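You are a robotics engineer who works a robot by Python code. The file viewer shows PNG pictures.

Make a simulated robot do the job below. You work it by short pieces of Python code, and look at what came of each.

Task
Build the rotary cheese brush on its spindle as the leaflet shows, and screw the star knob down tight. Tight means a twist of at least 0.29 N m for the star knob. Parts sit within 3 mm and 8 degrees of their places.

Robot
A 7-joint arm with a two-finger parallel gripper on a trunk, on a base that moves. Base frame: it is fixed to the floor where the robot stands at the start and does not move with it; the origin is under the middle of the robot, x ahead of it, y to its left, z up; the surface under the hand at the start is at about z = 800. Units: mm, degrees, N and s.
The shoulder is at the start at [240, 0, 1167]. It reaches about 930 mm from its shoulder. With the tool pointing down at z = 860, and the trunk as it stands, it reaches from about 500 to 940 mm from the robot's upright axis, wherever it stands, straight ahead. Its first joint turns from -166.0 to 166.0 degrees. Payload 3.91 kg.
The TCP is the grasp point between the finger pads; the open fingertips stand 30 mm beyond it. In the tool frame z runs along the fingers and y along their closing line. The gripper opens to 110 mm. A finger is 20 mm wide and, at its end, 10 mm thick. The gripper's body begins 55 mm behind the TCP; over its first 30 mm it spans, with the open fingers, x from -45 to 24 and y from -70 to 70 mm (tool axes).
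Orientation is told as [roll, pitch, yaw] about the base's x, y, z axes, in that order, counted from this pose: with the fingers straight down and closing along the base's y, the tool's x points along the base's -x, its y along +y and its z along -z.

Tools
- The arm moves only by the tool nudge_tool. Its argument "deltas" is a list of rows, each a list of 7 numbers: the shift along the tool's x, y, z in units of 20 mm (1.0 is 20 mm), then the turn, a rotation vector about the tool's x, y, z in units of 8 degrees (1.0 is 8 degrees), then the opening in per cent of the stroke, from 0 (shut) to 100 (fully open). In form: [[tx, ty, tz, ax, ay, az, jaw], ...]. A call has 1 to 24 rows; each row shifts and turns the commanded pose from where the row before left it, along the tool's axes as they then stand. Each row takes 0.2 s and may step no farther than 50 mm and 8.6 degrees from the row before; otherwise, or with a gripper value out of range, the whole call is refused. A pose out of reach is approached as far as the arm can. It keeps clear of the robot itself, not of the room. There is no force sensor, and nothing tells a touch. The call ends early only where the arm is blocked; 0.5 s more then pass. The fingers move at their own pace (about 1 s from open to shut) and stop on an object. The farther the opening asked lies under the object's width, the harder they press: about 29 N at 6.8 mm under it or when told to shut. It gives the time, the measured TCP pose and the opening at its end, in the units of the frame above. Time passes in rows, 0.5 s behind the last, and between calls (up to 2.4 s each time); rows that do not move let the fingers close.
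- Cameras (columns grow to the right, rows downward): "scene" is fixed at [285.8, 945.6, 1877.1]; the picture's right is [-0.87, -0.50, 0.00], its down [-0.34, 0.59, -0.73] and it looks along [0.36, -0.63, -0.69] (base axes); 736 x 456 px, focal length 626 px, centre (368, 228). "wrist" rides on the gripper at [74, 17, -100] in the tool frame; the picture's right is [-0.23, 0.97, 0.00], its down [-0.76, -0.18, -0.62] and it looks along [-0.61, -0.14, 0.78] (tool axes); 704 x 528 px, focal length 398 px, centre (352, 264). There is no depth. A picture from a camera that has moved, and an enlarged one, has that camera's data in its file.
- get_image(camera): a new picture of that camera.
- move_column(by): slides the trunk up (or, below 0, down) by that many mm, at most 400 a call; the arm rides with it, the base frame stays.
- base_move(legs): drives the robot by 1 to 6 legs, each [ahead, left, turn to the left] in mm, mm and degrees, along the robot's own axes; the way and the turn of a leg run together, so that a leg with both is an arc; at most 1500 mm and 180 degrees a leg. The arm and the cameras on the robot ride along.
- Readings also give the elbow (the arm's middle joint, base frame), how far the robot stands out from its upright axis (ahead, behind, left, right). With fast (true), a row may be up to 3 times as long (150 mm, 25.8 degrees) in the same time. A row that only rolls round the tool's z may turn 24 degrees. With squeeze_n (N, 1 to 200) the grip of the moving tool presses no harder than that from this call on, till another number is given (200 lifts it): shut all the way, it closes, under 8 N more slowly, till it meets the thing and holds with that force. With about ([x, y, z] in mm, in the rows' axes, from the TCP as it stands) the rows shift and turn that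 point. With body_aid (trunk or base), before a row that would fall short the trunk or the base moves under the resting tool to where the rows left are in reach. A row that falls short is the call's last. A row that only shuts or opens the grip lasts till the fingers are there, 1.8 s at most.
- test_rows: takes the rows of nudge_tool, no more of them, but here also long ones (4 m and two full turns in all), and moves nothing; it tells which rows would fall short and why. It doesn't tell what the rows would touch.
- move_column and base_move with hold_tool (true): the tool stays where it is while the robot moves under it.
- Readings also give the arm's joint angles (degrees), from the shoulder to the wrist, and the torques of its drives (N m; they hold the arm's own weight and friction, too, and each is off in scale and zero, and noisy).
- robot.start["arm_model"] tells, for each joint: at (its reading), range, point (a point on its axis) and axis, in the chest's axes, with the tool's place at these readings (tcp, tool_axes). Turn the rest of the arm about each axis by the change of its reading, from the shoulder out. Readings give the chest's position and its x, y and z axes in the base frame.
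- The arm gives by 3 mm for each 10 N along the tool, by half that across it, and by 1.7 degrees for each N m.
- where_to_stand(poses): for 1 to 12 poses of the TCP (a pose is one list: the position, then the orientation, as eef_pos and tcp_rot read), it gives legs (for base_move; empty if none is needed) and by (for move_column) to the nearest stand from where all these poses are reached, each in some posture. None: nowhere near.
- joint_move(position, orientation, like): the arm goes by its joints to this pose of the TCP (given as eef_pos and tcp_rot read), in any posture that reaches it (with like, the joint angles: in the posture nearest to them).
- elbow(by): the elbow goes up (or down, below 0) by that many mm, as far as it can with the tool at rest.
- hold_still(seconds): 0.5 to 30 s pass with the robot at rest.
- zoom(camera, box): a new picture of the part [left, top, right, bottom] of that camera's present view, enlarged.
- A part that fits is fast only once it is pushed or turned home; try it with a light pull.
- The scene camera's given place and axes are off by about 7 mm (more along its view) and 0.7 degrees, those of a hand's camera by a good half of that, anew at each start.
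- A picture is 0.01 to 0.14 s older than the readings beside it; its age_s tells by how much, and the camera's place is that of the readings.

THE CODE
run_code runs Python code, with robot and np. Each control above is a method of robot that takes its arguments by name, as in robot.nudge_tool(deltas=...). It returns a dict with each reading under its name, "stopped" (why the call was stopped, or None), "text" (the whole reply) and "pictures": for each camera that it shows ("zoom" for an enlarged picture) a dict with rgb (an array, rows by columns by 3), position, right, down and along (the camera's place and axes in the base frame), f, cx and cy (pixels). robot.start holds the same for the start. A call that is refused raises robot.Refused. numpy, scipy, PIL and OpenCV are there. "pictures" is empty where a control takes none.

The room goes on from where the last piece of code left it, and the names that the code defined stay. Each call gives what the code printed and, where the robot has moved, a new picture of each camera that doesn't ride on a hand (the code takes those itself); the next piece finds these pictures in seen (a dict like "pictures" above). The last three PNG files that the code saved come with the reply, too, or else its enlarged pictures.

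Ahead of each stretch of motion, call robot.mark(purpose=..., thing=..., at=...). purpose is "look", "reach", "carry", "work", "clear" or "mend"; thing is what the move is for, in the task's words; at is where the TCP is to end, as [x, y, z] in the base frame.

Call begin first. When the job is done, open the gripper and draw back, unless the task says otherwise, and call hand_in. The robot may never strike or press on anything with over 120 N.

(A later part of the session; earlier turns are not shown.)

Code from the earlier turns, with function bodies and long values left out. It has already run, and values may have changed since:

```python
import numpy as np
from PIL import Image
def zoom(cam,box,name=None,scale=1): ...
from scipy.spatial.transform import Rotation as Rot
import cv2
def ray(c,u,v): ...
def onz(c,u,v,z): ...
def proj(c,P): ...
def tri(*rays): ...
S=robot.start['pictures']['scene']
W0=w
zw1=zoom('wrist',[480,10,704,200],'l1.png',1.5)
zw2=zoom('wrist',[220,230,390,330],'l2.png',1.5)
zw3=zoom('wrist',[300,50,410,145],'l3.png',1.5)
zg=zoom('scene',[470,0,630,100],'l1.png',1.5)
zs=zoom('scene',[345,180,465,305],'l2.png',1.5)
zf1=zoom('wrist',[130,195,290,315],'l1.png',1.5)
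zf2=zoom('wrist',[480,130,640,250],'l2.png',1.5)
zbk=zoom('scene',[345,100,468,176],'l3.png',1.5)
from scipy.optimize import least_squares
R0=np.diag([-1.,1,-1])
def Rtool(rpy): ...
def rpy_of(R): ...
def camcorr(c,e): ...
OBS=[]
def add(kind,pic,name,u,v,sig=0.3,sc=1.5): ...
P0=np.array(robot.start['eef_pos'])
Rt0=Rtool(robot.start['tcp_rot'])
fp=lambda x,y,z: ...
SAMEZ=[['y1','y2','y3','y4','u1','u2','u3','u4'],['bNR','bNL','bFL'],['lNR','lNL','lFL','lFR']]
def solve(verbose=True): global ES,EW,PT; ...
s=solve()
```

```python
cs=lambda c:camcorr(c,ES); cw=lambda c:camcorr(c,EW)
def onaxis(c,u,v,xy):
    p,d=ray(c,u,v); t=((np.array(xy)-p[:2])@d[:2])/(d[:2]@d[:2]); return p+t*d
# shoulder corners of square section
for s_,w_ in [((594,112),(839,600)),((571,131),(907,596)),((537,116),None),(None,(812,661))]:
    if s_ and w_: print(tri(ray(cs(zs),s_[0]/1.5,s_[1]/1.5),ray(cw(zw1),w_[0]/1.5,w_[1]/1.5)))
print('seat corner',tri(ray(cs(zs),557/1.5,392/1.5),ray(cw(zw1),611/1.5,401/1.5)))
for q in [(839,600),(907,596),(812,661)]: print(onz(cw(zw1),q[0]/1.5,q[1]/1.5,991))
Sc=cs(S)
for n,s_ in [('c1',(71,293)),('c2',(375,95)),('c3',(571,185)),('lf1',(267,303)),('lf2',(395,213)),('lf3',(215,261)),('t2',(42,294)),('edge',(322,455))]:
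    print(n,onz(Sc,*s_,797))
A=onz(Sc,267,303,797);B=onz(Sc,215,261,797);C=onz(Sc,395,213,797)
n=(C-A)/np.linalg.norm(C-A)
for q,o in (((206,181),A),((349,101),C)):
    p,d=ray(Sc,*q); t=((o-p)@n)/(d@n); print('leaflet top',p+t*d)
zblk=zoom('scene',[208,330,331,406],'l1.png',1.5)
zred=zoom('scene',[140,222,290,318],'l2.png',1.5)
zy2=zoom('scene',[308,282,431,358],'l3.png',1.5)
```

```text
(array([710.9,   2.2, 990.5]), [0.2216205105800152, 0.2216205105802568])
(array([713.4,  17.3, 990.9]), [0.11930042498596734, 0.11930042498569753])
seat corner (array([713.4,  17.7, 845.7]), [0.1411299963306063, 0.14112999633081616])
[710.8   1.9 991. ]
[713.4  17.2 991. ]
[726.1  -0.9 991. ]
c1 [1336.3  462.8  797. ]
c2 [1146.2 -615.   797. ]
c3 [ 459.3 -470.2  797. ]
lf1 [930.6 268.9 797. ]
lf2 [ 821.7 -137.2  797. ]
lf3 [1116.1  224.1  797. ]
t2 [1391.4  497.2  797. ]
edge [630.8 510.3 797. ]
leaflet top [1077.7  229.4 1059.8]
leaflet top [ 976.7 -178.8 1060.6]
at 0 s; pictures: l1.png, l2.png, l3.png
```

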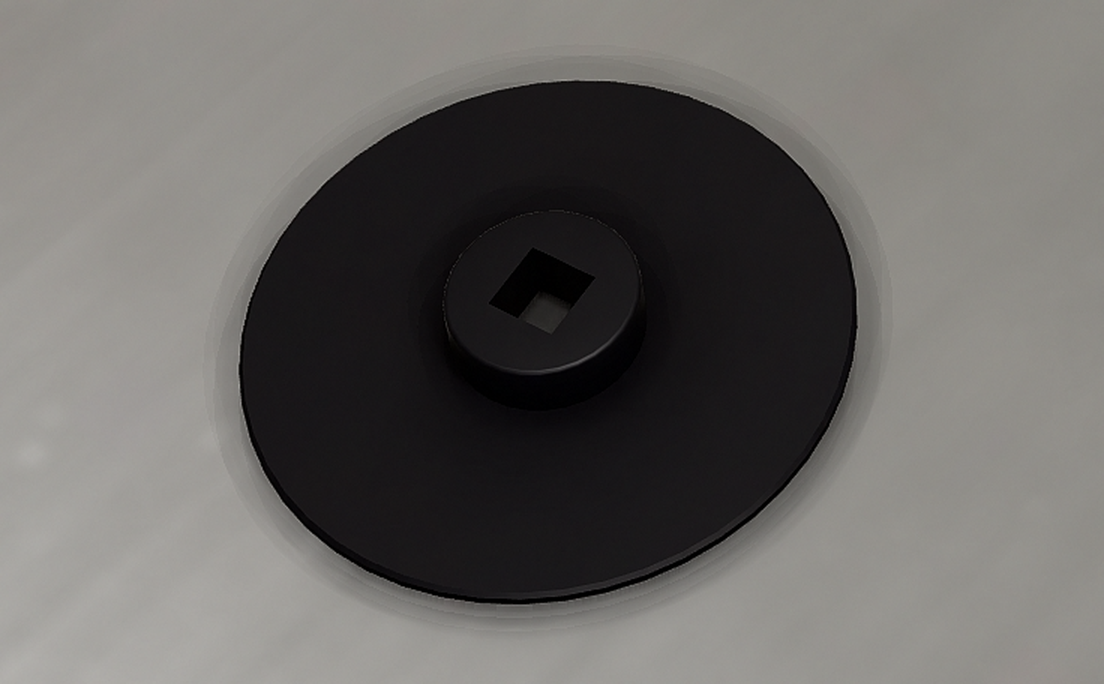

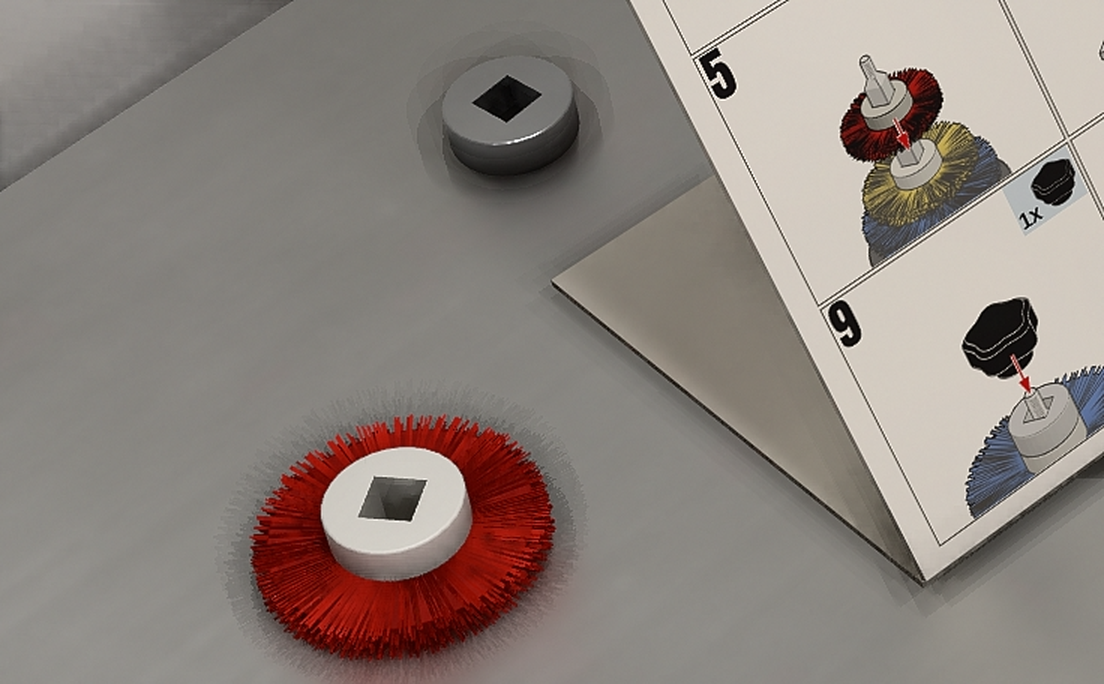

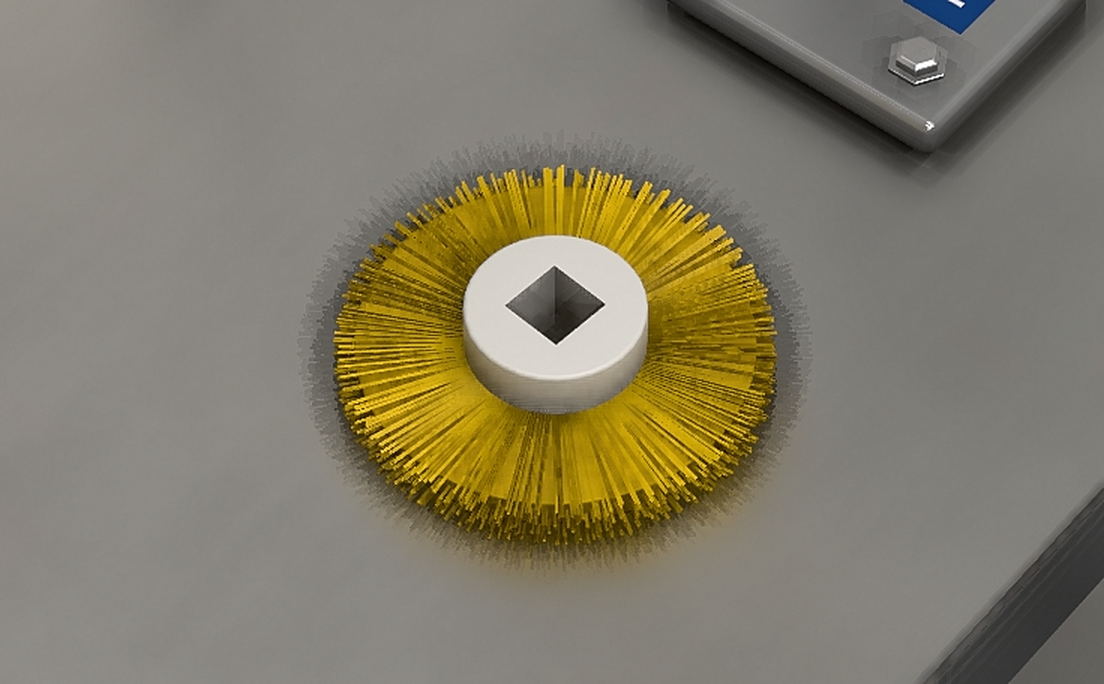

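```python
def sq(c,pts,z,sc=1.5):
    Q=np.array([onz(c,u/sc,v/sc,z) for u,v in pts]); ctr=Q.mean(0)
    a=np.arctan2(Q[:,1]-ctr[1],Q[:,0]-ctr[0]); yaw=np.degrees(np.angle(np.exp(4j*(a-np.pi/4)).mean())/4)
    return ctr,round(float(yaw),1),(np.linalg.norm(Q-np.roll(Q,1,0),axis=1)).round(1)
def dist(c,a,b,z): return np.linalg.norm(onz(c,a[0]/1.5,a[1]/1.5,z)-onz(c,b[0]/1.5,b[1]/1.5,z))
print('black',sq(cs(zblk),[(532,248),(595,277),(552,334),(489,304)],815))
print('red',sq(cs(zred),[(374,476),(426,479),(412,521),(359,517)],819))
print('collar',sq(cs(zred),[(507,75),(542,95),(506,123),(471,102)],815))
print('yel2',sq(cs(zy2),[(554,265),(605,304),(556,345),(505,304)],819))
print('yel1',sq(cw(zw3),[(531,366),(609,442),(537,522),(458,449)],818.5))
print('blue',sq(cw(zw2),[(715,454),(768,471),(745,509),(693,491)],818.5))
print('hub d',dist(cs(zy2),(463,307),(648,307),819),'disc',dist(cs(zy2),(334,345),(777,345),805),dist(cs(zblk),(240,370),(857,315),800),dist(cs(zblk),(444,305),(640,280),815),dist(cs(zbk),(190,390),(586,395),805))
p=onz(cs(zy2),556/1.5,381/1.5,819);print('hub side',p,onaxis(cs(zy2),556/1.5,415/1.5,p[:2]))
p=onz(cs(zblk),530/1.5,375/1.5,815);print('black hub side',p,onaxis(cs(zblk),535/1.5,410/1.5,p[:2]))
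p=onz(cs(zblk),532/1.5,248/1.5,815);print('black hole depth',p,onaxis(cs(zblk),540/1.5,292/1.5,p[:2]))
p=onz(cs(zy2),554/1.5,265/1.5,819);print('yel hole depth',p,onaxis(cs(zy2),554/1.5,316/1.5,p[:2]))
p=onz(cs(zred),505/1.5,146/1.5,815);print('collar side',p,onaxis(cs(zred),510/1.5,176/1.5,p[:2]))
print('knob',tri(ray(cs(zbk),817/1.5,208/1.5),ray(cw(zw2),187/1.5,349/1.5)))
AM=robot.start['arm_model']
def fk(q):
    T=np.eye(4);pts=[];axs=[]
    for i in range(7):
        a=np.array(AM['axis'][i]);a=a/np.linalg.norm(a);p=np.array(AM['point'][i])
        pts.append(T[:3,:3]@p+T[:3,3]);axs.append(T[:3,:3]@a)
        Rj=Rot.from_rotvec(a*np.radians(q[i]-AM['at'][i])).as_matrix()
        Tj=np.eye(4);Tj[:3,:3]=Rj;Tj[:3,3]=p-Rj@p
        T=T@Tj
    return T[:3,:3]@np.array(AM['tcp'])+T[:3,3], T[:3,:3]@np.array(AM['tool_axes']).T, np.array(pts),np.array(axs)
with np.printoptions(precision=2): print(fk(np.zeros(7)))
```

```text
black (array([825.2, 404.4, 815. ]), 1.8, array([16.9, 17. , 17.1, 17. ]))
red (array([1080.7,  337.7,  819. ]), 25.2, array([16.9, 16.6, 17.3, 16.9]))
collar (array([1170.9,  177.2,  815. ]), -6.6, array([16.6, 17.1, 16.9, 17.4]))
yel2 (array([704. , 203.7, 819. ]), -15.1, array([16.7, 17. , 17. , 17.4]))
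yel1 (array([ 649. , -280.7,  818.5]), 34.5, array([17.1, 17. , 16.9, 17. ]))
blue (array([ 976.4, -389.4,  818.5]), -37.9, array([16.6, 17.1, 17.2, 17.2]))
hub d 44.10856159389203 disc 106.35780586284716 138.3532293590924 43.689223174307386 128.42412496954685
hub side [692.5 223.6 819. ] [692.6 223.6 806.1]
black hub side [814.3 423.8 815. ] [814.6 424.1 801.6]
black hole depth [834.  396.2 815. ] [834.1 396.3 798. ]
yel hole depth [710.1 193.3 819. ] [710.2 193.3 799.6]
collar side [1156.2  195.5  815. ] [1156.8  196.1  800.9]
knob (array([ 888.4, -526.3,  823.1]), [0.8161417649296913, 0.8161417649297016])
(array([  99.98,    0.09, -925.04]), array([[-1.,  0., -0.],
       [ 0.,  1.,  0.],
       [ 0.,  0., -1.]]), array([[ 100.  ,    0.  ,  100.  ],
       [ 100.  ,    0.  ,    0.  ],
       [  99.94,   -0.01, -108.02],
       [ 135.22,    0.06, -360.04],
       [  99.99,    0.09, -475.29],
       [  99.99,    0.05, -720.04],
       [  99.99,    0.06, -790.04]]), array([[ 0.,  0., -1.],
       [ 0., -1.,  0.],
       [-0., -0., -1.],
       [ 0., -1., -0.],
       [-0.,  0., -1.],
       [-0., -1., -0.],
       [-0.,  0., -1.]]))
at 0 s; pictures: none, as the robot has not moved
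```

```python
LO,HI=np.array(AM['range']).T
def Rlean(h,th):
    # fingers lean toward heading h by th from straight down; camera (tool +x) on that same side
    h_,t=np.radians(h),np.radians(th); d=np.array([np.cos(h_),np.sin(h_),0]); up=np.array([0,0,1.])
    z=d*np.sin(t)-up*np.cos(t); x=d*np.cos(t)+up*np.sin(t); return np.stack([x,np.cross(z,x),z],1)
def chest(bx,by,hd,cz=1167.1):
    R=Rot.from_euler('z',hd,degrees=True).as_matrix(); return np.array([bx,by,0])+R@[140,0,cz],R
def fkw(q,ch):
    p,R,pts,axs=fk(q); return ch[0]+ch[1]@p,ch[1]@R,ch[0]+pts@ch[1].T,axs@ch[1].T
def Ry(a): return Rot.from_euler('y',a).as_matrix()
def Rz(a): return Rot.from_euler('z',a).as_matrix()
def ik_all(P,R,ch,sws):
    # analytic: swivel 0 = elbow up, +90 = elbow to the left
    p=ch[1].T@(np.array(P)-ch[0])-[100,0,0]; Rc=ch[1].T@R
    Wp=p-205*Rc[:,2]; d=np.linalg.norm(Wp); L=np.hypot(360,35.2); out=[]
    if d>2*L-0.5: return out
    q4=2*np.arccos(d/2/L)+2*np.arctan2(35.2,360)
    e0=np.array([35.2,0,-360]); w0=e0+Ry(-q4)@np.array([-35.2,0,-360])
    a0=w0/np.linalg.norm(w0); b0=e0-(e0@a0)*a0; b0/=np.linalg.norm(b0)
    a=Wp/d; up=np.array([0,0,1.])-a[2]*a; up/=np.linalg.norm(up); lf=np.cross(up,a)
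    for sw in sws:
        b=up*np.cos(np.radians(sw))+lf*np.sin(np.radians(sw))
        R3=np.stack([a,b,np.cross(a,b)],1)@np.stack([a0,b0,np.cross(a0,b0)],1).T
        e=Rot.from_matrix(R3).as_euler('ZYZ'); 
        Rw=(R3@Ry(-q4)).T@Rc@R0.T; g=Rot.from_matrix(Rw).as_euler('ZYZ')
        for e_ in (e,[e[0]+np.pi,-e[1],e[2]+np.pi]):
            for g_ in (g,[g[0]+np.pi,-g[1],g[2]+np.pi]):
                q=np.degrees([-e_[0],-e_[1],-e_[2],q4,-g_[0],-g_[1],-g_[2]]); q=(q+180)%360-180
                if (q>=LO).all() and (q<=HI).all(): out.append((sw,q))
    return out
ch0=chest(0,0,0)
print([ (s,q.round(0)) for s,q in ik_all(P0,Rt0,ch0,[70,72,74,76,78])])
SP=np.array([719.6,8.8]); TZ=797.
LB=np.array([[930.6,268.9,797],[821.7,-137.2,797],[976.7,-178.8,1061],[1080,229,1061]])
g=np.linspace(0,1,30); LEAF=np.array([(1-t)*((1-s)*LB[0]+s*LB[1])+t*((1-s)*LB[3]+s*LB[2]) for s in np.linspace(0,1,43) for t in g])
SPN=np.array([[*SP,z] for z in np.linspace(800,1014,22)])
def segd(A,B,Q):
    t=np.clip((Q-A)@(B-A)/((B-A)@(B-A)),0,1); return np.linalg.norm(Q-A-t[:,None]*(B-A),axis=1).min()
def boxd(Qt,lo,hi): return np.linalg.norm(np.maximum(np.maximum(np.array(lo)-Qt,Qt-np.array(hi)),0),axis=1).min()
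def armclear(q,ch,Q):
    P,R,pts,axs=fkw(q,ch)
    return min(segd(pts[1],pts[3],Q)-60,segd(pts[3],pts[5],Q)-55,segd(pts[5],P-110*R[:,2],Q)-50,segd(pts[3]-60*axs[3],pts[3]+60*axs[3],Q)-55)
def handclear(P,R,Q,op=110):
    Qt=(Q-P)@R
    return min(boxd(Qt,[-50,-72,-125],[26,72,-55]),boxd(Qt,[58,0,-135],[110,40,-90]),boxd(Qt,[-12,op/2,-55],[12,op/2+20,30]),boxd(Qt,[-12,-op/2-20,-55],[12,-op/2,30]))
def grip_pose(xy,zg,h,th):
    # lowest finger corner at height zg, on the hub's centre plane
    R=Rlean(h,th); gx=-9*min(1,th/25)
    low=(R@np.array([-10,0,30.]))[2]
    P=np.array([xy[0],xy[1],0.])-R@np.array([gx,0,28.]); P[2]=zg-low
    return P,R
def show(name,P,R,ch,sws=(35,50,65,80,100)):
    print(name,P.round(0),'hand-leaflet',round(handclear(P,R,LEAF)))
    sol=ik_all(P,R,ch,sws)
    for sw,q in sol:
        if q[1]>0: print('   ',sw,q.round(0),'elbow',fkw(q,ch)[2][3].round(0),'leaf',round(armclear(q,ch,LEAF)),'spn',round(armclear(q,ch,SPN)))
ch1=chest(150,105,-10)
show('black',*grip_pose((825,404),803,11.6,45),ch1)
show('black',*grip_pose((825,404),803,41.6,45),ch1)
for h in (-90,-60):
  for z in (1030,852): show('sp',*grip_pose(SP,z,h,45),ch1)
show('blue',*grip_pose((976,-389),808,-28,35),ch1)
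show('red',*grip_pose((1081,338),808,5,35),ch1)
```

```text
[(74, array([ -23.,  123.,   68.,  100., -127., -102.,  -88.])), (74, array([-23., 123.,  68., 100.,  53., 102.,  92.])), (76, array([ -22.,  122.,   68.,  100., -126., -103.,  -89.])), (76, array([-22., 122.,  68., 100.,  54., 103.,  91.])), (78, array([ -21.,  120.,   67.,  100., -125., -104.,  -90.])), (78, array([-21., 120.,  67., 100.,  55., 104.,  90.]))]
black [812. 401. 831.] hand-leaflet 101
    35 [-89. 113. 146. 112.  17. -22.  43.] elbow [ 474.  396. 1280.] leaf 203 spn 311
    35 [ -89.  113.  146.  112. -163.   22. -137.] elbow [ 474.  396. 1280.] leaf 203 spn 311
    50 [-99. 105. 134. 112.  -7. -21.  77.] elbow [ 421.  417. 1235.] leaf 203 spn 311
    65 [-106.   95.  124.  112.  -28.  -25.  108.] elbow [ 375.  425. 1179.] leaf 203 spn 311
    65 [-106.   95.  124.  112.  152.   25.  -72.] elbow [ 375.  425. 1179.] leaf 203 spn 311
    80 [-113.   84.  116.  112.  -39.  -32.  130.] elbow [ 339.  418. 1116.] leaf 203 spn 311
    80 [-113.   84.  116.  112.  141.   32.  -50.] elbow [ 339.  418. 1116.] leaf 203 spn 311
    100 [-119.   69.  106.  112.  -44.  -43.  151.] elbow [ 312.  389. 1028.] leaf 203 spn 311
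    100 [-119.   69.  106.  112.  136.   43.  -29.] elbow [ 312.  389. 1028.] leaf 203 spn 311
black [815. 395. 831.] hand-leaflet 97
    35 [-78. 113. 146. 116. -20. -46.  44.] elbow [ 531.  374. 1283.] leaf 170 spn 235
    35 [ -78.  113.  146.  116.  160.   46. -136.] elbow [ 531.  374. 1283.] leaf 170 spn 235
    50 [-89. 105. 134. 116. -23. -50.  60.] elbow [ 481.  405. 1238.] leaf 170 spn 235
    50 [ -89.  105.  134.  116.  157.   50. -120.] elbow [ 481.  405. 1238.] leaf 170 spn 235
    65 [-97.  95. 125. 116. -24. -55.  75.] elbow [ 435.  422. 1181.] leaf 170 spn 235
    65 [ -97.   95.  125.  116.  156.   55. -105.] elbow [ 435.  422. 1181.] leaf 170 spn 235
    80 [-103.   84.  117.  116.  -23.  -60.   89.] elbow [ 397.  421. 1117.] leaf 170 spn 235
    80 [-103.   84.  117.  116.  157.   60.  -91.] elbow [ 397.  421. 1117.] leaf 170 spn 235
    100 [-110.   69.  108.  116.  -20.  -67.  106.] elbow [ 362.  396. 1027.] leaf 170 spn 235
    100 [-110.   69.  108.  116.  160.   67.  -74.] elbow [ 362.  396. 1027.] leaf 170 spn 235
sp [ 720.   22. 1058.] hand-leaflet 174
    65 [ -94.  115.   95.  133. -152.  -44. -109.] elbow [ 455.  385. 1318.] leaf 261 spn 102
    65 [-94. 115.  95. 133.  28.  44.  71.] elbow [ 455.  385. 1318.] leaf 261 spn 102
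    80 [ -95.  102.   88.  133. -136.  -53. -124.] elbow [ 455.  411. 1240.] leaf 261 spn 102
    80 [-95. 102.  88. 133.  44.  53.  56.] elbow [ 455.  411. 1240.] leaf 261 spn 102
    100 [ -93.   83.   81.  133. -121.  -67. -137.] elbow [ 466.  414. 1131.] leaf 261 spn 102
    100 [-93.  83.  81. 133.  59.  67.  43.] elbow [ 466.  414. 1131.] leaf 261 spn 102
sp [720.  22. 880.] hand-leaflet 83
    35 [-64. 121. 142. 128. 160. -23. -45.] elbow [ 591.  313. 1330.] leaf 170 spn 41
    35 [-64. 121. 142. 128. -20.  23. 135.] elbow [ 591.  313. 1330.] leaf 170 spn 41
    50 [ -75.  112.  130.  128. -161.  -23.  -80.] elbow [ 554.  363. 1280.] leaf 170 spn 41
    50 [-75. 112. 130. 128.  19.  23. 100.] elbow [ 554.  363. 1280.] leaf 170 spn 41
    65 [ -83.  101.  121.  128. -132.  -31. -105.] elbow [ 517.  397. 1217.] leaf 170 spn 41
    65 [-83. 101. 121. 128.  48.  31.  75.] elbow [ 517.  397. 1217.] leaf 170 spn 41
    80 [ -90.   89.  114.  128. -115.  -42. -117.] elbow [ 482.  412. 1146.] leaf 170 spn 41
    80 [-90.  89. 114. 128.  65.  42.  63.] elbow [ 482.  412. 1146.] leaf 170 spn 41
    100 [ -96.   72.  106.  128. -101.  -59. -125.] elbow [ 443.  400. 1046.] leaf 170 spn 41
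    100 [-96.  72. 106. 128.  79.  59.  55.] elbow [ 443.  400. 1046.] leaf 170 spn 41
sp [ 713.   20. 1058.] hand-leaflet 190
sp [713.  20. 880.] hand-leaflet 98
    35 [-68. 122. 143. 142.  58. -17.  39.] elbow [ 575.  323. 1334.] leaf 205 spn 41
    35 [ -68.  122.  143.  142. -122.   17. -141.] elbow [ 575.  323. 1334.] leaf 205 spn 41
    50 [-80. 112. 133. 142.   7.  -8.  95.] elbow [ 530.  375. 1283.] leaf 205 spn 41
    65 [-89. 101. 125. 142. -54. -15. 163.] elbow [ 483.  408. 1219.] leaf 205 spn 41
    65 [-89. 101. 125. 142. 126.  15. -17.] elbow [ 483.  408. 1219.] leaf 205 spn 41
    80 [-97.  89. 120. 142. 113.  28.   2.] elbow [ 439.  421. 1147.] leaf 205 spn 41
    100 [-105.   73.  114.  142.  -70.  -45. -167.] elbow [ 388.  404. 1046.] leaf 205 spn 41
    100 [-105.   73.  114.  142.  110.   45.   13.] elbow [ 388.  404. 1046.] leaf 205 spn 41
blue [ 968. -385.  838.] hand-leaflet 112
    35 [ 10. 103. 145.  67. -87. -28. 107.] elbow [ 714.  -81. 1221.] leaf 106 spn 125
    35 [ 10. 103. 145.  67.  93.  28. -73.] elbow [ 714.  -81. 1221.] leaf 106 spn 125
    50 [  4.  98. 132.  67. -77. -36. 109.] elbow [ 729.  -51. 1192.] leaf 97 spn 82
    50 [  4.  98. 132.  67. 103.  36. -71.] elbow [ 729.  -51. 1192.] leaf 97 spn 82
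    65 [ -1.  91. 119.  67. -67. -44. 113.] elbow [ 737.  -26. 1156.] leaf 89 spn 37
    65 [ -1.  91. 119.  67. 113.  44. -67.] elbow [ 737.  -26. 1156.] leaf 88 spn 37
    80 [ -4.  83. 106.  67. -58. -51. 118.] elbow [ 737.   -9. 1115.] leaf 81 spn -9
    80 [ -4.  83. 106.  67. 122.  51. -62.] elbow [ 737.   -9. 1115.] leaf 81 spn -9
    100 [ -5.  72.  90.  67. -46. -60. 126.] elbow [ 725.    0. 1058.] leaf 75 spn -44
    100 [ -5.  72.  90.  67. 134.  60. -54.] elbow [ 725.    0. 1058.] leaf 75 spn -44
red [1072.  337.  838.] hand-leaflet 2
    35 [ -53.  102.  145.   64. -127.  -16.  171.] elbow [ 662.  293. 1215.] leaf 32 spn 253
    35 [-53. 102. 145.  64.  53.  16.  -9.] elbow [ 662.  293. 1215.] leaf 32 spn 253
    50 [ -59.   97.  132.   64. -105.  -23.  160.] elbow [ 642.  318. 1187.] leaf 32 spn 259
    50 [-59.  97. 132.  64.  75.  23. -20.] elbow [ 642.  318. 1187.] leaf 32 spn 259
    65 [-64.  90. 119.  64. -90. -31. 158.] elbow [ 625.  335. 1153.] leaf 32 spn 261
    65 [-64.  90. 119.  64.  90.  31. -22.] elbow [ 625.  335. 1153.] leaf 32 spn 261
    80 [-67.  83. 106.  64. -78. -39. 159.] elbow [ 610.  342. 1114.] leaf 32 spn 260
    80 [-67.  83. 106.  64. 102.  39. -21.] elbow [ 610.  342. 1114.] leaf 32 spn 260
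    100 [-68.  73.  89.  64. -65. -49. 164.] elbow [ 598.  337. 1059.] leaf 32 spn 253
    100 [-68.  73.  89.  64. 115.  49. -16.] elbow [ 598.  337. 1059.] leaf 32 spn 253
at 0 s; pictures: none, as the robot has not moved
```

```python
def draw(pic,c,lines,name,sc=1.5,gamma=1.0,pts=()):
    im=cv2.resize((255*(pic['rgb']/255.)**gamma).astype(np.uint8),None,fx=sc,fy=sc,interpolation=cv2.INTER_CUBIC)
    for L in lines:
        uv=proj(c,np.array(L))*sc-0.5
        cv2.polylines(im,[np.round(uv*16).astype(np.int32)],False,(0,255,0),1,cv2.LINE_AA,4)
    for p in pts:
        uv=proj(c,np.array(p))*sc-0.5; cv2.circle(im,tuple(np.round(uv*16).astype(int).tolist()),40,(255,0,0),-1,cv2.LINE_AA,4)
    Image.fromarray(im).save(name)
def boxlines(o,B,lo,hi):
    out=[]
    for i in range(3):
        j,k=(i+1)%3,(i+2)%3
        for a in (lo[j],hi[j]):
            for b in (lo[k],hi[k]):
                L=[]
                for c_ in (lo[i],hi[i]):
                    v=np.zeros(3);v[i]=c_;v[j]=a;v[k]=b;L.append(o+B@v)
                out.append(L)
    return out
zc=zoom('scene',[500,0,623,76])
Bc=np.stack([W0['right'],W0['down'],W0['along']],1)
draw(zc,cs(zc),boxlines(W0['position'],Bc,[-15,-15,-28],[15,15,0])+boxlines(P0,Rt0,[-45,-70,-85],[24,70,-55])+boxlines(P0,Rt0,[-10,55,-55],[10,65,30])+boxlines(P0,Rt0,[-10,-65,-55],[10,-55,30]),'l1.png',gamma=0.6,pts=[W0['position']])
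print([ (s,q.round(0)) for s,q in ik_all(P0,Rt0,ch0,[84,86,88,90]) if q[5]>0])
r=robot.test_rows(deltas=[[-5,10,5,0,0,0,100]]);print(r['text'],r.keys())
```

```text
[(84, array([-19., 116.,  64., 100.,  58., 108.,  87.])), (86, array([-18., 115.,  63., 100.,  59., 109.,  86.])), (88, array([-18., 113.,  62., 100.,  60., 111.,  86.])), (90, array([-17., 112.,  61., 100.,  61., 112.,  85.]))]
every row is in reach dict_keys(['stopped', 'text', 'every row is in reach', 'pictures'])
at 0 s; pictures: scene, l1.png
```

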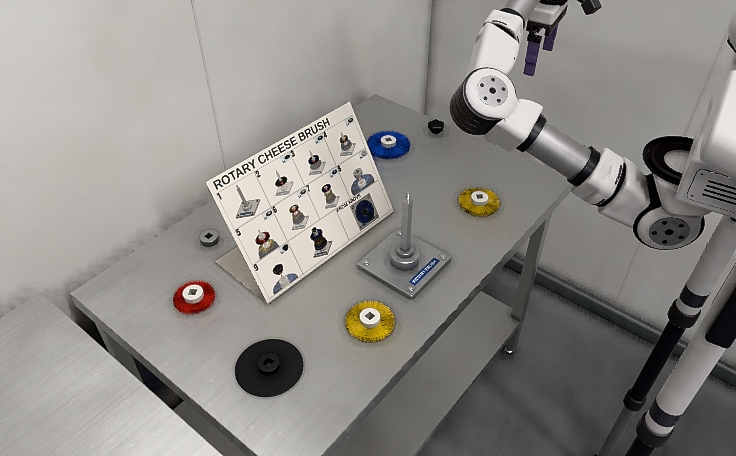

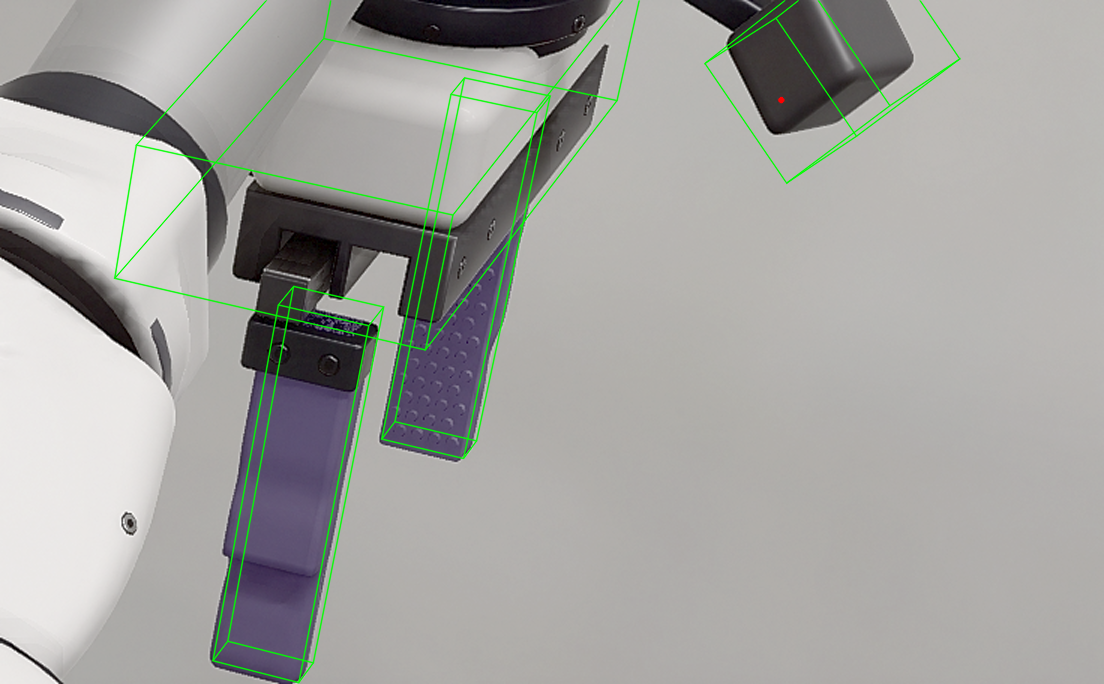

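```python
from scipy.spatial.transform import Slerp
from scipy.ndimage import gaussian_filter1d
ST=dict(robot.start); CMD=None
def upd(r,quiet=False):
    global ST
    ST=r
    if not quiet: print('t',r['time_s'],'pos',r['eef_pos'],'rot',r['tcp_rot'],'open',r['opening'],'\n  q',r['joint angles'],'elbow',r['elbow'],'\n  tau',r['joint torques'],'base',r['robot x, y, heading'],'chest',r['chest position'],'stopped',r['stopped'])
    return r
def pose(): return np.array(ST['eef_pos'],float),Rtool(ST['tcp_rot'])
def chnow(): return np.array(ST['chest position'],float),Rz(np.radians(ST['robot x, y, heading'][2]))
def path(wps,start=None,v=40,wv=7.8,rnd=25,ease=(2,3)):
    # wps: (P,R,jaw_mm[,speed]); returns poses, one a row, corners rounded, eased at both ends
    Ps,Rs=start if start else pose()
    prev=(Ps,Rs,ST['opening']); D=[];
    for wp in wps:
        P,R,j=np.array(wp[0],float),wp[1],wp[2]; vv=wp[3] if len(wp)>3 else v
        rv=Rot.from_matrix(prev[1].T@R).as_rotvec()
        n=max(np.linalg.norm(P-prev[0])/vv,np.degrees(np.linalg.norm(rv))/wv,0.05); m=int(np.ceil(n*20))
        for s in np.arange(1,m+1)/m:
            D.append(np.r_[prev[0]+s*(P-prev[0]),(prev[1]@Rot.from_rotvec(s*rv).as_matrix()).ravel(),prev[2]+s*(j-prev[2])])
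        prev=(P,R,j)
    D=np.array([np.r_[Ps,Rs.ravel(),ST['opening']]]+D); sg=rnd/40*20
    pad=int(2.5*sg)
    if sg>0:
        D=np.r_[np.repeat(D[:1],pad,0),D,np.repeat(D[-1:],pad,0)]; E=gaussian_filter1d(D,sg,axis=0,mode='nearest',truncate=2.5); E[-1]=D[-1]
        E=E[pad//2:len(E)-pad//2]; E[-1]=D[-1]
    else: E=D
    n=max(1,int(np.ceil((len(E)-1)/20))); idx=np.linspace(0,len(E)-1,n+1)[1:]
    out=[]
    for i in idx:
        a=int(i);b=min(a+1,len(E)-1);e=E[a]+(i-a)*(E[b]-E[a])
        U,_,Vt=np.linalg.svd(e[3:12].reshape(3,3)); out.append((e[:3],U@Vt,e[12]))
    return out
def rows_of(ps,start=None):
    P,R=start if start else pose(); rows=[]
    for P2,R2,j in ps:
        rows.append([*(R.T@(P2-P)/20),*(np.degrees(Rot.from_matrix(R.T@R2).as_rotvec())/8),float(np.clip(j/1.1,0,100))]); P,R=P2,R2
    return np.array(rows).round(4).tolist()
def sim(ps,q=None,ch=None,every=3,extra=None):
    q=np.array(ST['joint angles'] if q is None else q,float); ch=ch or chnow()
    for i,(P,R,j) in enumerate(ps):
        q0=q.copy()
        for it in range(30):
            p,Rq,pts,axs=fkw(q,ch); e=np.r_[(P-p)/200,Rot.from_matrix(R@Rq.T).as_rotvec()]
            if np.linalg.norm(e)<1e-4:break
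            J=np.r_[np.cross(axs,p-pts).T/200,axs.T]; Wd=np.where((q>HI-1)|(q<LO+1),0.02,1.)
            dq=Wd*(J.T@np.linalg.solve((J*Wd)@J.T+1e-4*np.eye(6),e)); dq*=min(1,0.1/np.abs(dq).max()); q=np.clip(q+np.degrees(dq),LO,HI)
        if every and (i%every==every-1 or i==len(ps)-1):
            print(i,P.round(0),q.round(0),'dq',round(np.abs(q-q0).max()),'el',pts[3].round(0),'leaf',round(armclear(q,ch,LEAF)),round(handclear(P,R,LEAF,j)),'spn',round(armclear(q,ch,SPN)),round(handclear(P,R,SPN,j)),'' if np.linalg.norm(e)<5e-3 else 'SHORT')
    return q
robot.mark(purpose='reach',thing='black plate',at=[659,-252,1264])
r=upd(robot.base_move(legs=[[141,118,-10]]));print(r['text'])
W1=robot.get_image(camera='wrist')['pictures']['wrist'];Image.fromarray(W1['rgb']).save('w1.png')
```

```text
t 2.0 pos [655.3, -256.9, 1264.1] rot [0.0, -0.1, -10.1] open 110.1 
  q [-16.1, 111.1, 60.2, 100.5, 61.5, 113.0, 84.1] elbow [718.5, 63.3, 1313.2] 
  tau [1.0, 17.73, -5.24, -2.35, 0.16, 0.05, -0.03] base [152.2, 104.1, -10.0] chest [287.2, 77.0, 1167.8] stopped None
time_s: 2.0
eef_pos: [655.3, -256.9, 1264.1]
tcp_rot: [0.0, -0.1, -10.1]
opening: 110.1
joint angles: [-16.1, 111.1, 60.2, 100.5, 61.5, 113.0, 84.1]
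joint torques: [1.0, 17.73, -5.24, -2.35, 0.16, 0.05, -0.03]
elbow: [718.5, 63.3, 1313.2]
trunk travel left (down, up): [-682.0, 0.0]
robot x, y, heading: [152.2, 104.1, -10.0]
stands out: [644.0, 340.0, 340.0, 340.0]
chest position: [287.2, 77.0, 1167.8]
chest axes: [[0.9844, -0.1758, 0.0003], [0.1758, 0.9844, 0.0001], [-0.0003, -0.0001, 1.0]]
at 2 s; pictures: scene, w1.png
```

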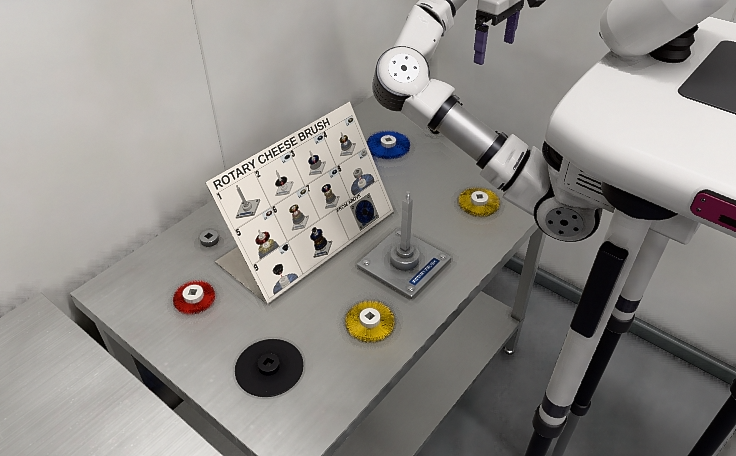

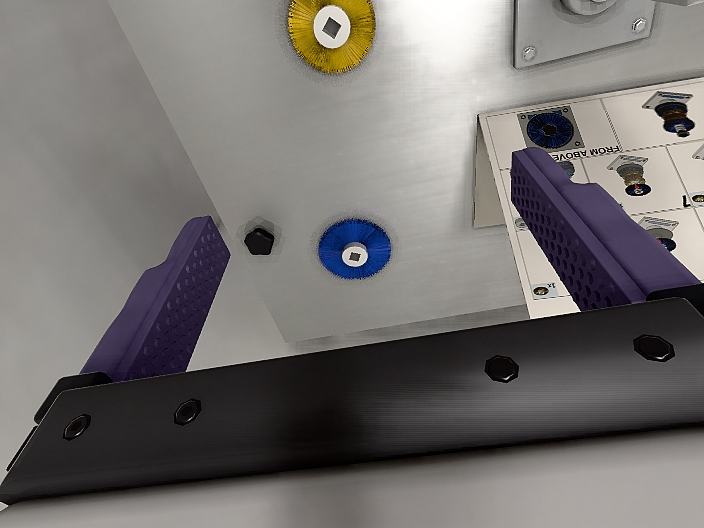

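```python
za=zoom('wrist',[275,0,392,88],'l1.png',1.5)
zb=zoom('wrist',[235,200,395,320],'l2.png',1.5)
zc=zoom('wrist',[500,0,704,153],'l3.png',1.5)
for z_,ns in ((za,['y1','y2','y3','y4']),(zb,['u1','u2','u3','u4']),(zc,['bFL'])):
    print([(n,(proj(cw(z_),PT[n])*1.5).round(0).tolist()) for n in ns])
for q in [(284,344),(528,306),(508,225),(472,229)]: print(onz(cw(W1),*q,797))
```

```text
[('y1', [496.0, 143.0]), ('y2', [607.0, 225.0]), ('y3', [541.0, 348.0]), ('y4', [430.0, 270.0])]
[('u1', [771.0, 342.0]), ('u2', [835.0, 355.0]), ('u3', [817.0, 404.0]), ('u4', [754.0, 390.0])]
[('bFL', [726.0, 134.0])]
[1151.5 -631.4  797. ]
[1243.1 -127.7  797. ]
[1032.1 -132.   797. ]
[1016.  -189.9  797. ]
at 2 s; pictures: l1.png, l2.png, l3.png
```

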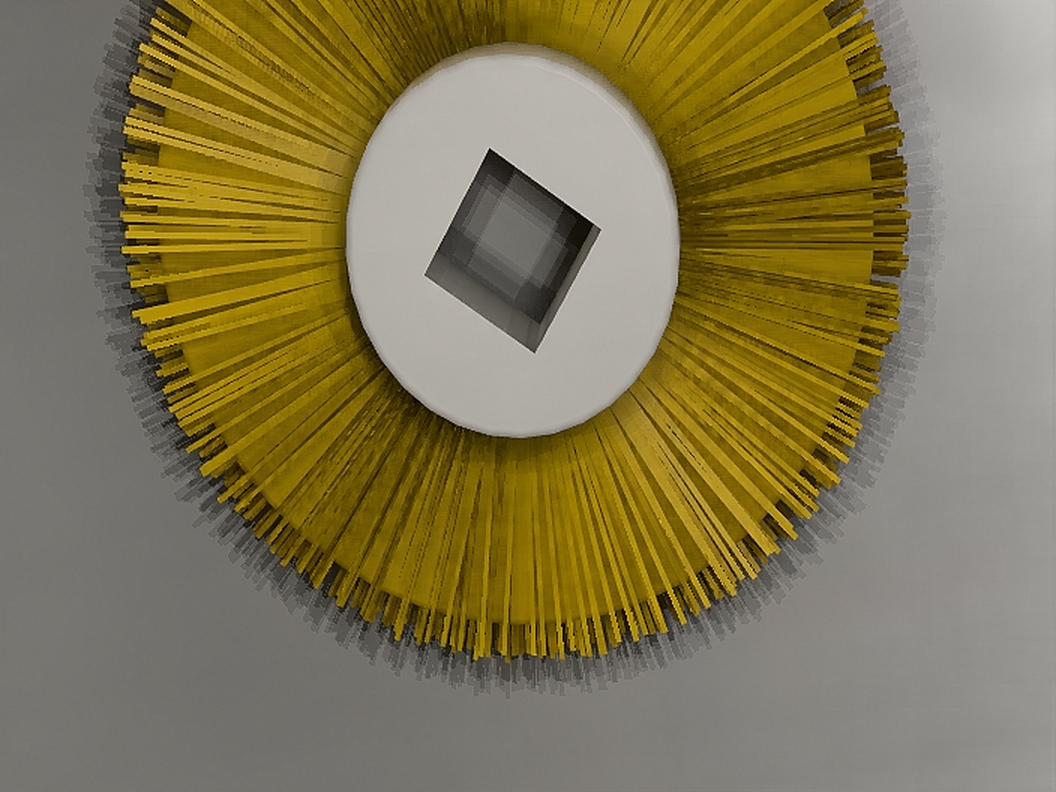

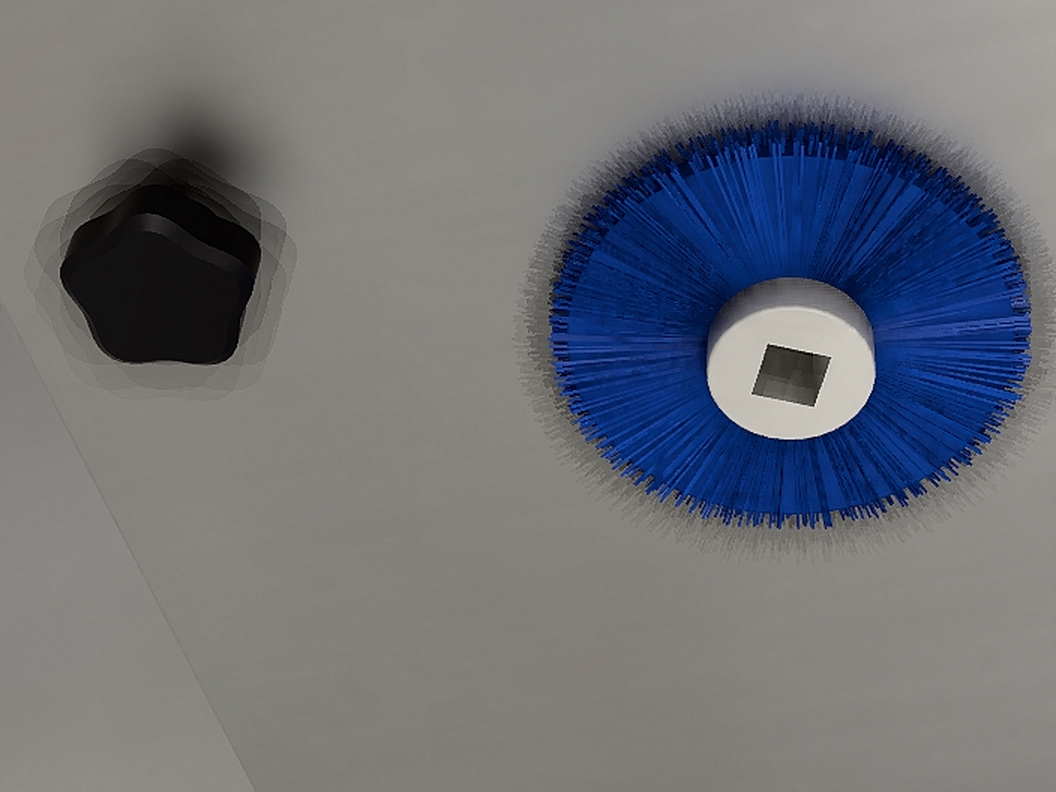

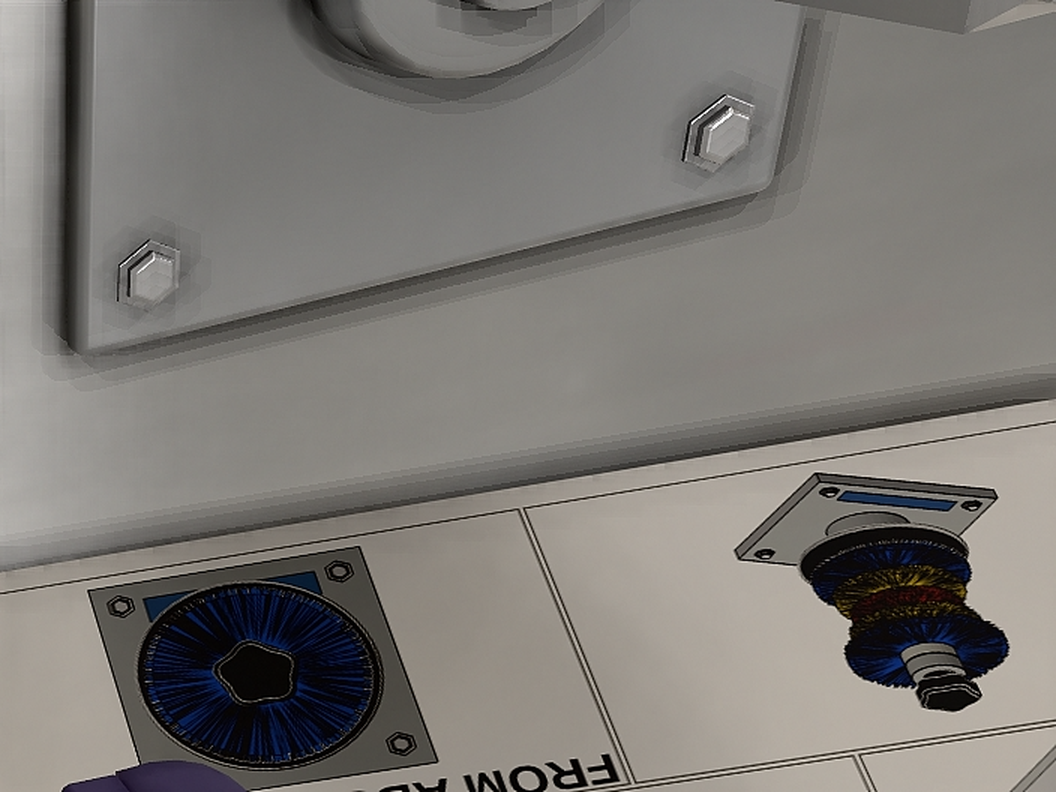

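```python
for n,p_ in zip(['y1','y2','y3','y4'],[(489,148),(601,229),(535,353),(424,274)]): add('w',za,n,*p_,sig=0.2)
for n,p_ in zip(['u1','u2','u3','u4'],[(768,344),(831,357),(814,407),(751,393)]): add('w',zb,n,*p_,sig=0.2)
add('w',zc,'bFL',727,137);add('w',zc,'bFR',154,279);add('s',zs,'bFR',517,286)
SAMEZ[1].append('bFR')
def solve(verbose=True,show=None):
    global ES,EW,PT,EP
    names=sorted({o[2] for o in OBS if isinstance(o[2],str)})
    key=lambda c:tuple(np.round(c['position'],1))
    stops=sorted({key(o[1]) for o in OBS if o[0]=='w'})
    X0=[PT[n] if n in PT else tri(*[ray(o[1],o[3],o[4]) for o in OBS if isinstance(o[2],str) and o[2]==n])[0] for n in names]
    m=12+6*len(stops)
    def f(x):
        es,ew=x[:6],x[6:12];ep=dict(zip(stops,x[12:m].reshape(-1,6)));pt=dict(zip(names,x[m:].reshape(-1,3)))
        r=[es[:3]/np.array([5,5,10]),es[3:]/0.5,ew[:3]/3,ew[3:]/0.3,(x[12:m].reshape(-1,6)/np.array([.5,.5,.5,.08,.08,.08])).ravel()]
        cache={}
        for k,c,n,u,v,sg in OBS:
            fixed=not isinstance(n,str)
            kk=(k,key(c),c['f'],c['cx'],c['cy'],fixed)
            if kk not in cache: cache[kk]=camcorr(c,es if k=='s' else (ew if fixed else ew+ep[key(c)]))
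            r.append((proj(cache[kk],n if fixed else pt[n])-[u,v])/(c['f']/(626 if k=='s' else 398.2))/sg)
        for g in SAMEZ:
            zz=np.array([pt[n][2] for n in g]); r.append((zz-zz.mean())/0.1)
        return np.concatenate(r)
    s=least_squares(f,np.r_[ES,EW,np.zeros(m-12),np.ravel(X0)],method='lm')
    ES,EW=s.x[:6],s.x[6:12];PT=dict(zip(names,s.x[m:].reshape(-1,3)));EP=dict(zip(stops,s.x[12:m].reshape(-1,6)))
    sd=np.sqrt(np.diag(np.linalg.inv(s.jac.T@s.jac)))
    if verbose:
        print('cost',2*s.cost,len(s.fun)-len(s.x))
        with np.printoptions(precision=2):
            print('ES',ES,sd[:6]);print('EW',EW,sd[6:12])
            for k in EP: print('stop',np.array(k),EP[k])
            for i,n in enumerate(names):
                if show is None or n in show: print(n,PT[n],sd[m+3*i:m+3+3*i])
    return s
s=solve(show=['tip','y1','u1','bFL'])
BLK=sq(cs(zblk),[(532,248),(595,277),(552,334),(489,304)],PT['y1'][2]-4);print(BLK)
Pg,Rg=grip_pose(BLK[0],803,-68.4,45)
ps=path([((700,150,1150),Rlean(-110,20),85),(Pg+[0,0,110],Rg,70)],v=45)
print(len(ps));qq=sim(ps)
rows=rows_of(ps);print(np.linalg.norm(np.array(rows)[:,:3],axis=1)*20,np.linalg.norm(np.array(rows)[:,3:6],axis=1)*8)
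print(robot.test_rows(deltas=rows[:24])['text'])
ps2=path([(Pg,Rg,70)],start=(Pg+[0,0,110],Rg));qq=sim(ps2,qq)
Pa,Ra=grip_pose(SP,1035,-80,45)
ps3=path([(Pg+[-20,-40,150],Rg,44),(Pa+[10,110,20],Ra,44),(Pa,Ra,44),(Pa-[0,0,183],Ra,44)],start=(Pg,Rg));qq=sim(ps3,qq)
```

```text
cost 26.918874893583446 63
ES [2.14 1.47 5.93 0.24 0.18 0.52] [4.06 3.53 7.81 0.13 0.17 0.18]
EW [-2.75 -0.58  1.5  -0.08  0.13  0.08] [0.67 0.55 0.68 0.17 0.2  0.15]
stop [ 488.4 -246.5 1364.7] [-0.3   0.27 -0.28 -0.02 -0.    0.01]
stop [ 588.  -227.9 1365.8] [ 0.25 -0.21  0.16  0.01  0.01  0.01]
bFL [795.06  60.5  810.97] [2.53 2.49 3.17]
tip [ 719.73    8.26 1014.51] [1.66 1.85 1.98]
u1 [ 964.11 -391.42  819.36] [3.49 2.48 3.3 ]
y1 [ 637.04 -278.94  819.36] [1.51 1.48 3.29]
(array([825.6, 402.9, 815.4]), 1.8, array([16.9, 17. , 17.1, 17. ]))
21
2 [ 664. -177. 1242.] [-31. 106.  56. 112.  57. 110.  71.] dq 7 el [ 713.  156. 1288.] leaf 300 337 spn 202 231 
5 [ 676.  -66. 1210.] [-52.  98.  52. 122.  54. 109.  60.] dq 7 el [ 667.  276. 1238.] leaf 337 292 spn 248 174 
8 [ 688.   45. 1179.] [-72.  88.  52. 126.  54. 111.  56.] dq 6 el [ 581.  364. 1180.] leaf 346 280 spn 229 136 
11 [ 704.  155. 1143.] [-87.  80.  55. 121.  60. 114.  55.] dq 4 el [ 493.  402. 1125.] leaf 340 269 spn 245 153 
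14 [ 746.  251. 1071.] [-95.  69.  60. 110.  72. 112.  65.] dq 5 el [ 445.  398. 1055.] leaf 299 221 spn 284 223 
17 [789. 346. 996.] [-97.  63.  62.  91.  79. 107.  74.] dq 7 el [ 436.  386. 1019.] leaf 272 177 spn 306 300 
20 [821. 415. 941.] [-93.  62.  61.  71.  81. 102.  81.] dq 4 el [ 456.  380. 1015.] leaf 278 184 spn 301 364 
[13.3 32.  38.4 38.6 38.7 38.6 38.6 38.6 38.6 38.7 38.7 39.1 41.7 43.
 43.  43.  43.  43.  42.8 35.6 14.8] [2.6 6.2 7.4 7.5 7.5 7.5 7.5 7.5 7.5 7.5 7.4 6.8 6.  5.8 5.8 5.8 5.8 5.8
 5.8 4.8 2. ]
every row is in reach
2 [821. 415. 869.] [-93.  58.  64.  67.  85.  99.  88.] dq 3 el [457. 366. 989.] leaf 248 158 spn 298 360 
4 [821. 415. 831.] [-92.  56.  65.  63.  86.  97.  92.] dq 1 el [460. 359. 978.] leaf 232 149 spn 295 364 
2 [810. 393. 914.] [-96.  58.  63.  77.  83. 101.  80.] dq 6 el [439. 370. 989.] leaf 257 161 spn 302 339 
5 [788. 333. 999.] [-99.  59.  61.  94.  77. 104.  65.] dq 7 el [423. 376. 996.] leaf 275 186 spn 306 284 
8 [ 756.  227. 1044.] [-99.  57.  61. 113.  72. 102.  50.] dq 6 el [419. 371. 987.] leaf 283 209 spn 263 180 
11 [ 727.  120. 1079.] [-95.  58.  60. 128.  69.  97.  36.] dq 5 el [445. 371. 993.] leaf 298 227 spn 185 94 
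14 [ 718.   25. 1043.] [-90.  55.  69. 138.  80.  89.  26.] dq 5 el [469. 350. 969.] leaf 267 197 spn 93 21 
17 [717.  22. 928.] [-104.   43.   90.  136.   95.   88.   40.] dq 8 el [405. 306. 903.] leaf 207 137 spn 41 22 
19 [717.  22. 880.] [-110.   40.   99.  133.  100.   86.   46.] dq 3 el [381. 291. 890.] leaf 183 112 spn 41 5
at 2 s; pictures: scene
```

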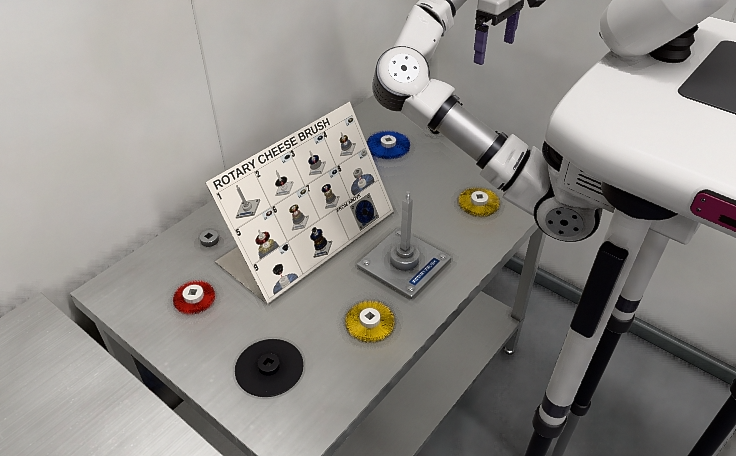

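```python
def like(P,R,sw,ch=None,q=None):
    q=np.array(ST['joint angles'] if q is None else q); sol=ik_all(P,R,ch or chnow(),[sw])
    return min((s[1] for s in sol),key=lambda a:np.abs(a-q).sum()) if sol else None
def jcheck(q1,q0=None,ch=None,n=8,op=110):
    q0=np.array(ST['joint angles'] if q0 is None else q0); ch=ch or chnow()
    for s_ in np.linspace(0,1,n+1):
        q=q0+s_*(q1-q0); P,R,pts,_=fkw(q,ch)
        print(round(s_,2),P.round(0),rpy_of(R).round(0),'el',pts[3].round(0),'leaf',round(armclear(q,ch,LEAF)),round(handclear(P,R,LEAF,op)),'spn',round(armclear(q,ch,SPN)),round(handclear(P,R,SPN,op)))
Ppre=Pg+[0,0,90]
ql=like(Ppre,Rg,45);print(ql);jcheck(ql)
qq=sim(path([(Pg,Rg,70)],start=(Ppre,Rg)),ql);qq=sim(ps3,qq)
```

```text
[-87.1 105.6 133.6  70.1   6.4  69.  115.1]
0.0 [ 657. -257. 1265.] [  0.   0. -10.] el [ 717.   64. 1314.] leaf 295 342 spn 198 296
0.12 [ 714. -223. 1221.] [ 1. 11. -0.] el [ 716.  114. 1305.] leaf 298 286 spn 201 236
0.25 [ 769. -175. 1178.] [ 1. 21. 11.] el [ 707.  164. 1296.] leaf 227 203 spn 218 176
0.38 [ 819. -112. 1136.] [ 0. 30. 25.] el [ 691.  214. 1287.] leaf 162 119 spn 232 124
0.5 [ 860.  -34. 1094.] [ 0. 38. 40.] el [ 666.  261. 1277.] leaf 113 66 spn 205 96
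0.62 [ 888.   61. 1052.] [ 0. 43. 57.] el [ 632.  305. 1268.] leaf 90 44 spn 216 115
0.75 [ 895.  171. 1008.] [ 0. 46. 75.] el [ 591.  343. 1259.] leaf 102 36 spn 267 180
0.88 [875. 291. 964.] [ 1. 47. 94.] el [ 543.  375. 1250.] leaf 162 58 spn 305 262
1.0 [821. 415. 921.] [ -0.  45. 112.] el [ 490.  398. 1241.] leaf 269 175 spn 311 354
2 [821. 415. 845.] [-85.  97. 136.  65.   8.  67. 119.] dq 4 el [ 504.  401. 1187.] leaf 237 151 spn 307 362 
3 [821. 415. 831.] [-84.  96. 136.  63.   9.  66. 119.] dq 2 el [ 507.  400. 1177.] leaf 232 149 spn 306 364 
2 [810. 393. 914.] [-89. 107. 133.  77.   6.  64. 115.] dq 6 el [ 478.  400. 1251.] leaf 257 161 spn 311 339 
5 [788. 333. 999.] [-95. 120. 128.  94.   3.  61. 111.] dq 7 el [ 444.  377. 1331.] leaf 275 186 spn 311 284 
8 [ 756.  227. 1044.] [-103.  124.  112.  113.    9.   55.  101.] dq 6 el [ 400.  367. 1358.] leaf 283 209 spn 263 180 
11 [ 727.  120. 1079.] [-107.  124.   98.  128.   14.   49.   87.] dq 4 el [ 384.  363. 1365.] leaf 298 227 spn 185 94 
14 [ 718.   25. 1043.] [-96. 124. 100. 138.  19.  32.  77.] dq 6 el [ 440.  359. 1364.] leaf 267 197 spn 93 21 
17 [717.  22. 928.] [-82. 118. 124. 136.  16.  17.  93.] dq 6 el [ 516.  361. 1320.] leaf 207 137 spn 41 22 
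19 [717.  22. 880.] [-78. 112. 131. 133.  19.  14.  95.] dq 2 el [ 538.  367. 1282.] leaf 183 112 spn 41 5
at 2 s; pictures: none, as the robot has not moved
```

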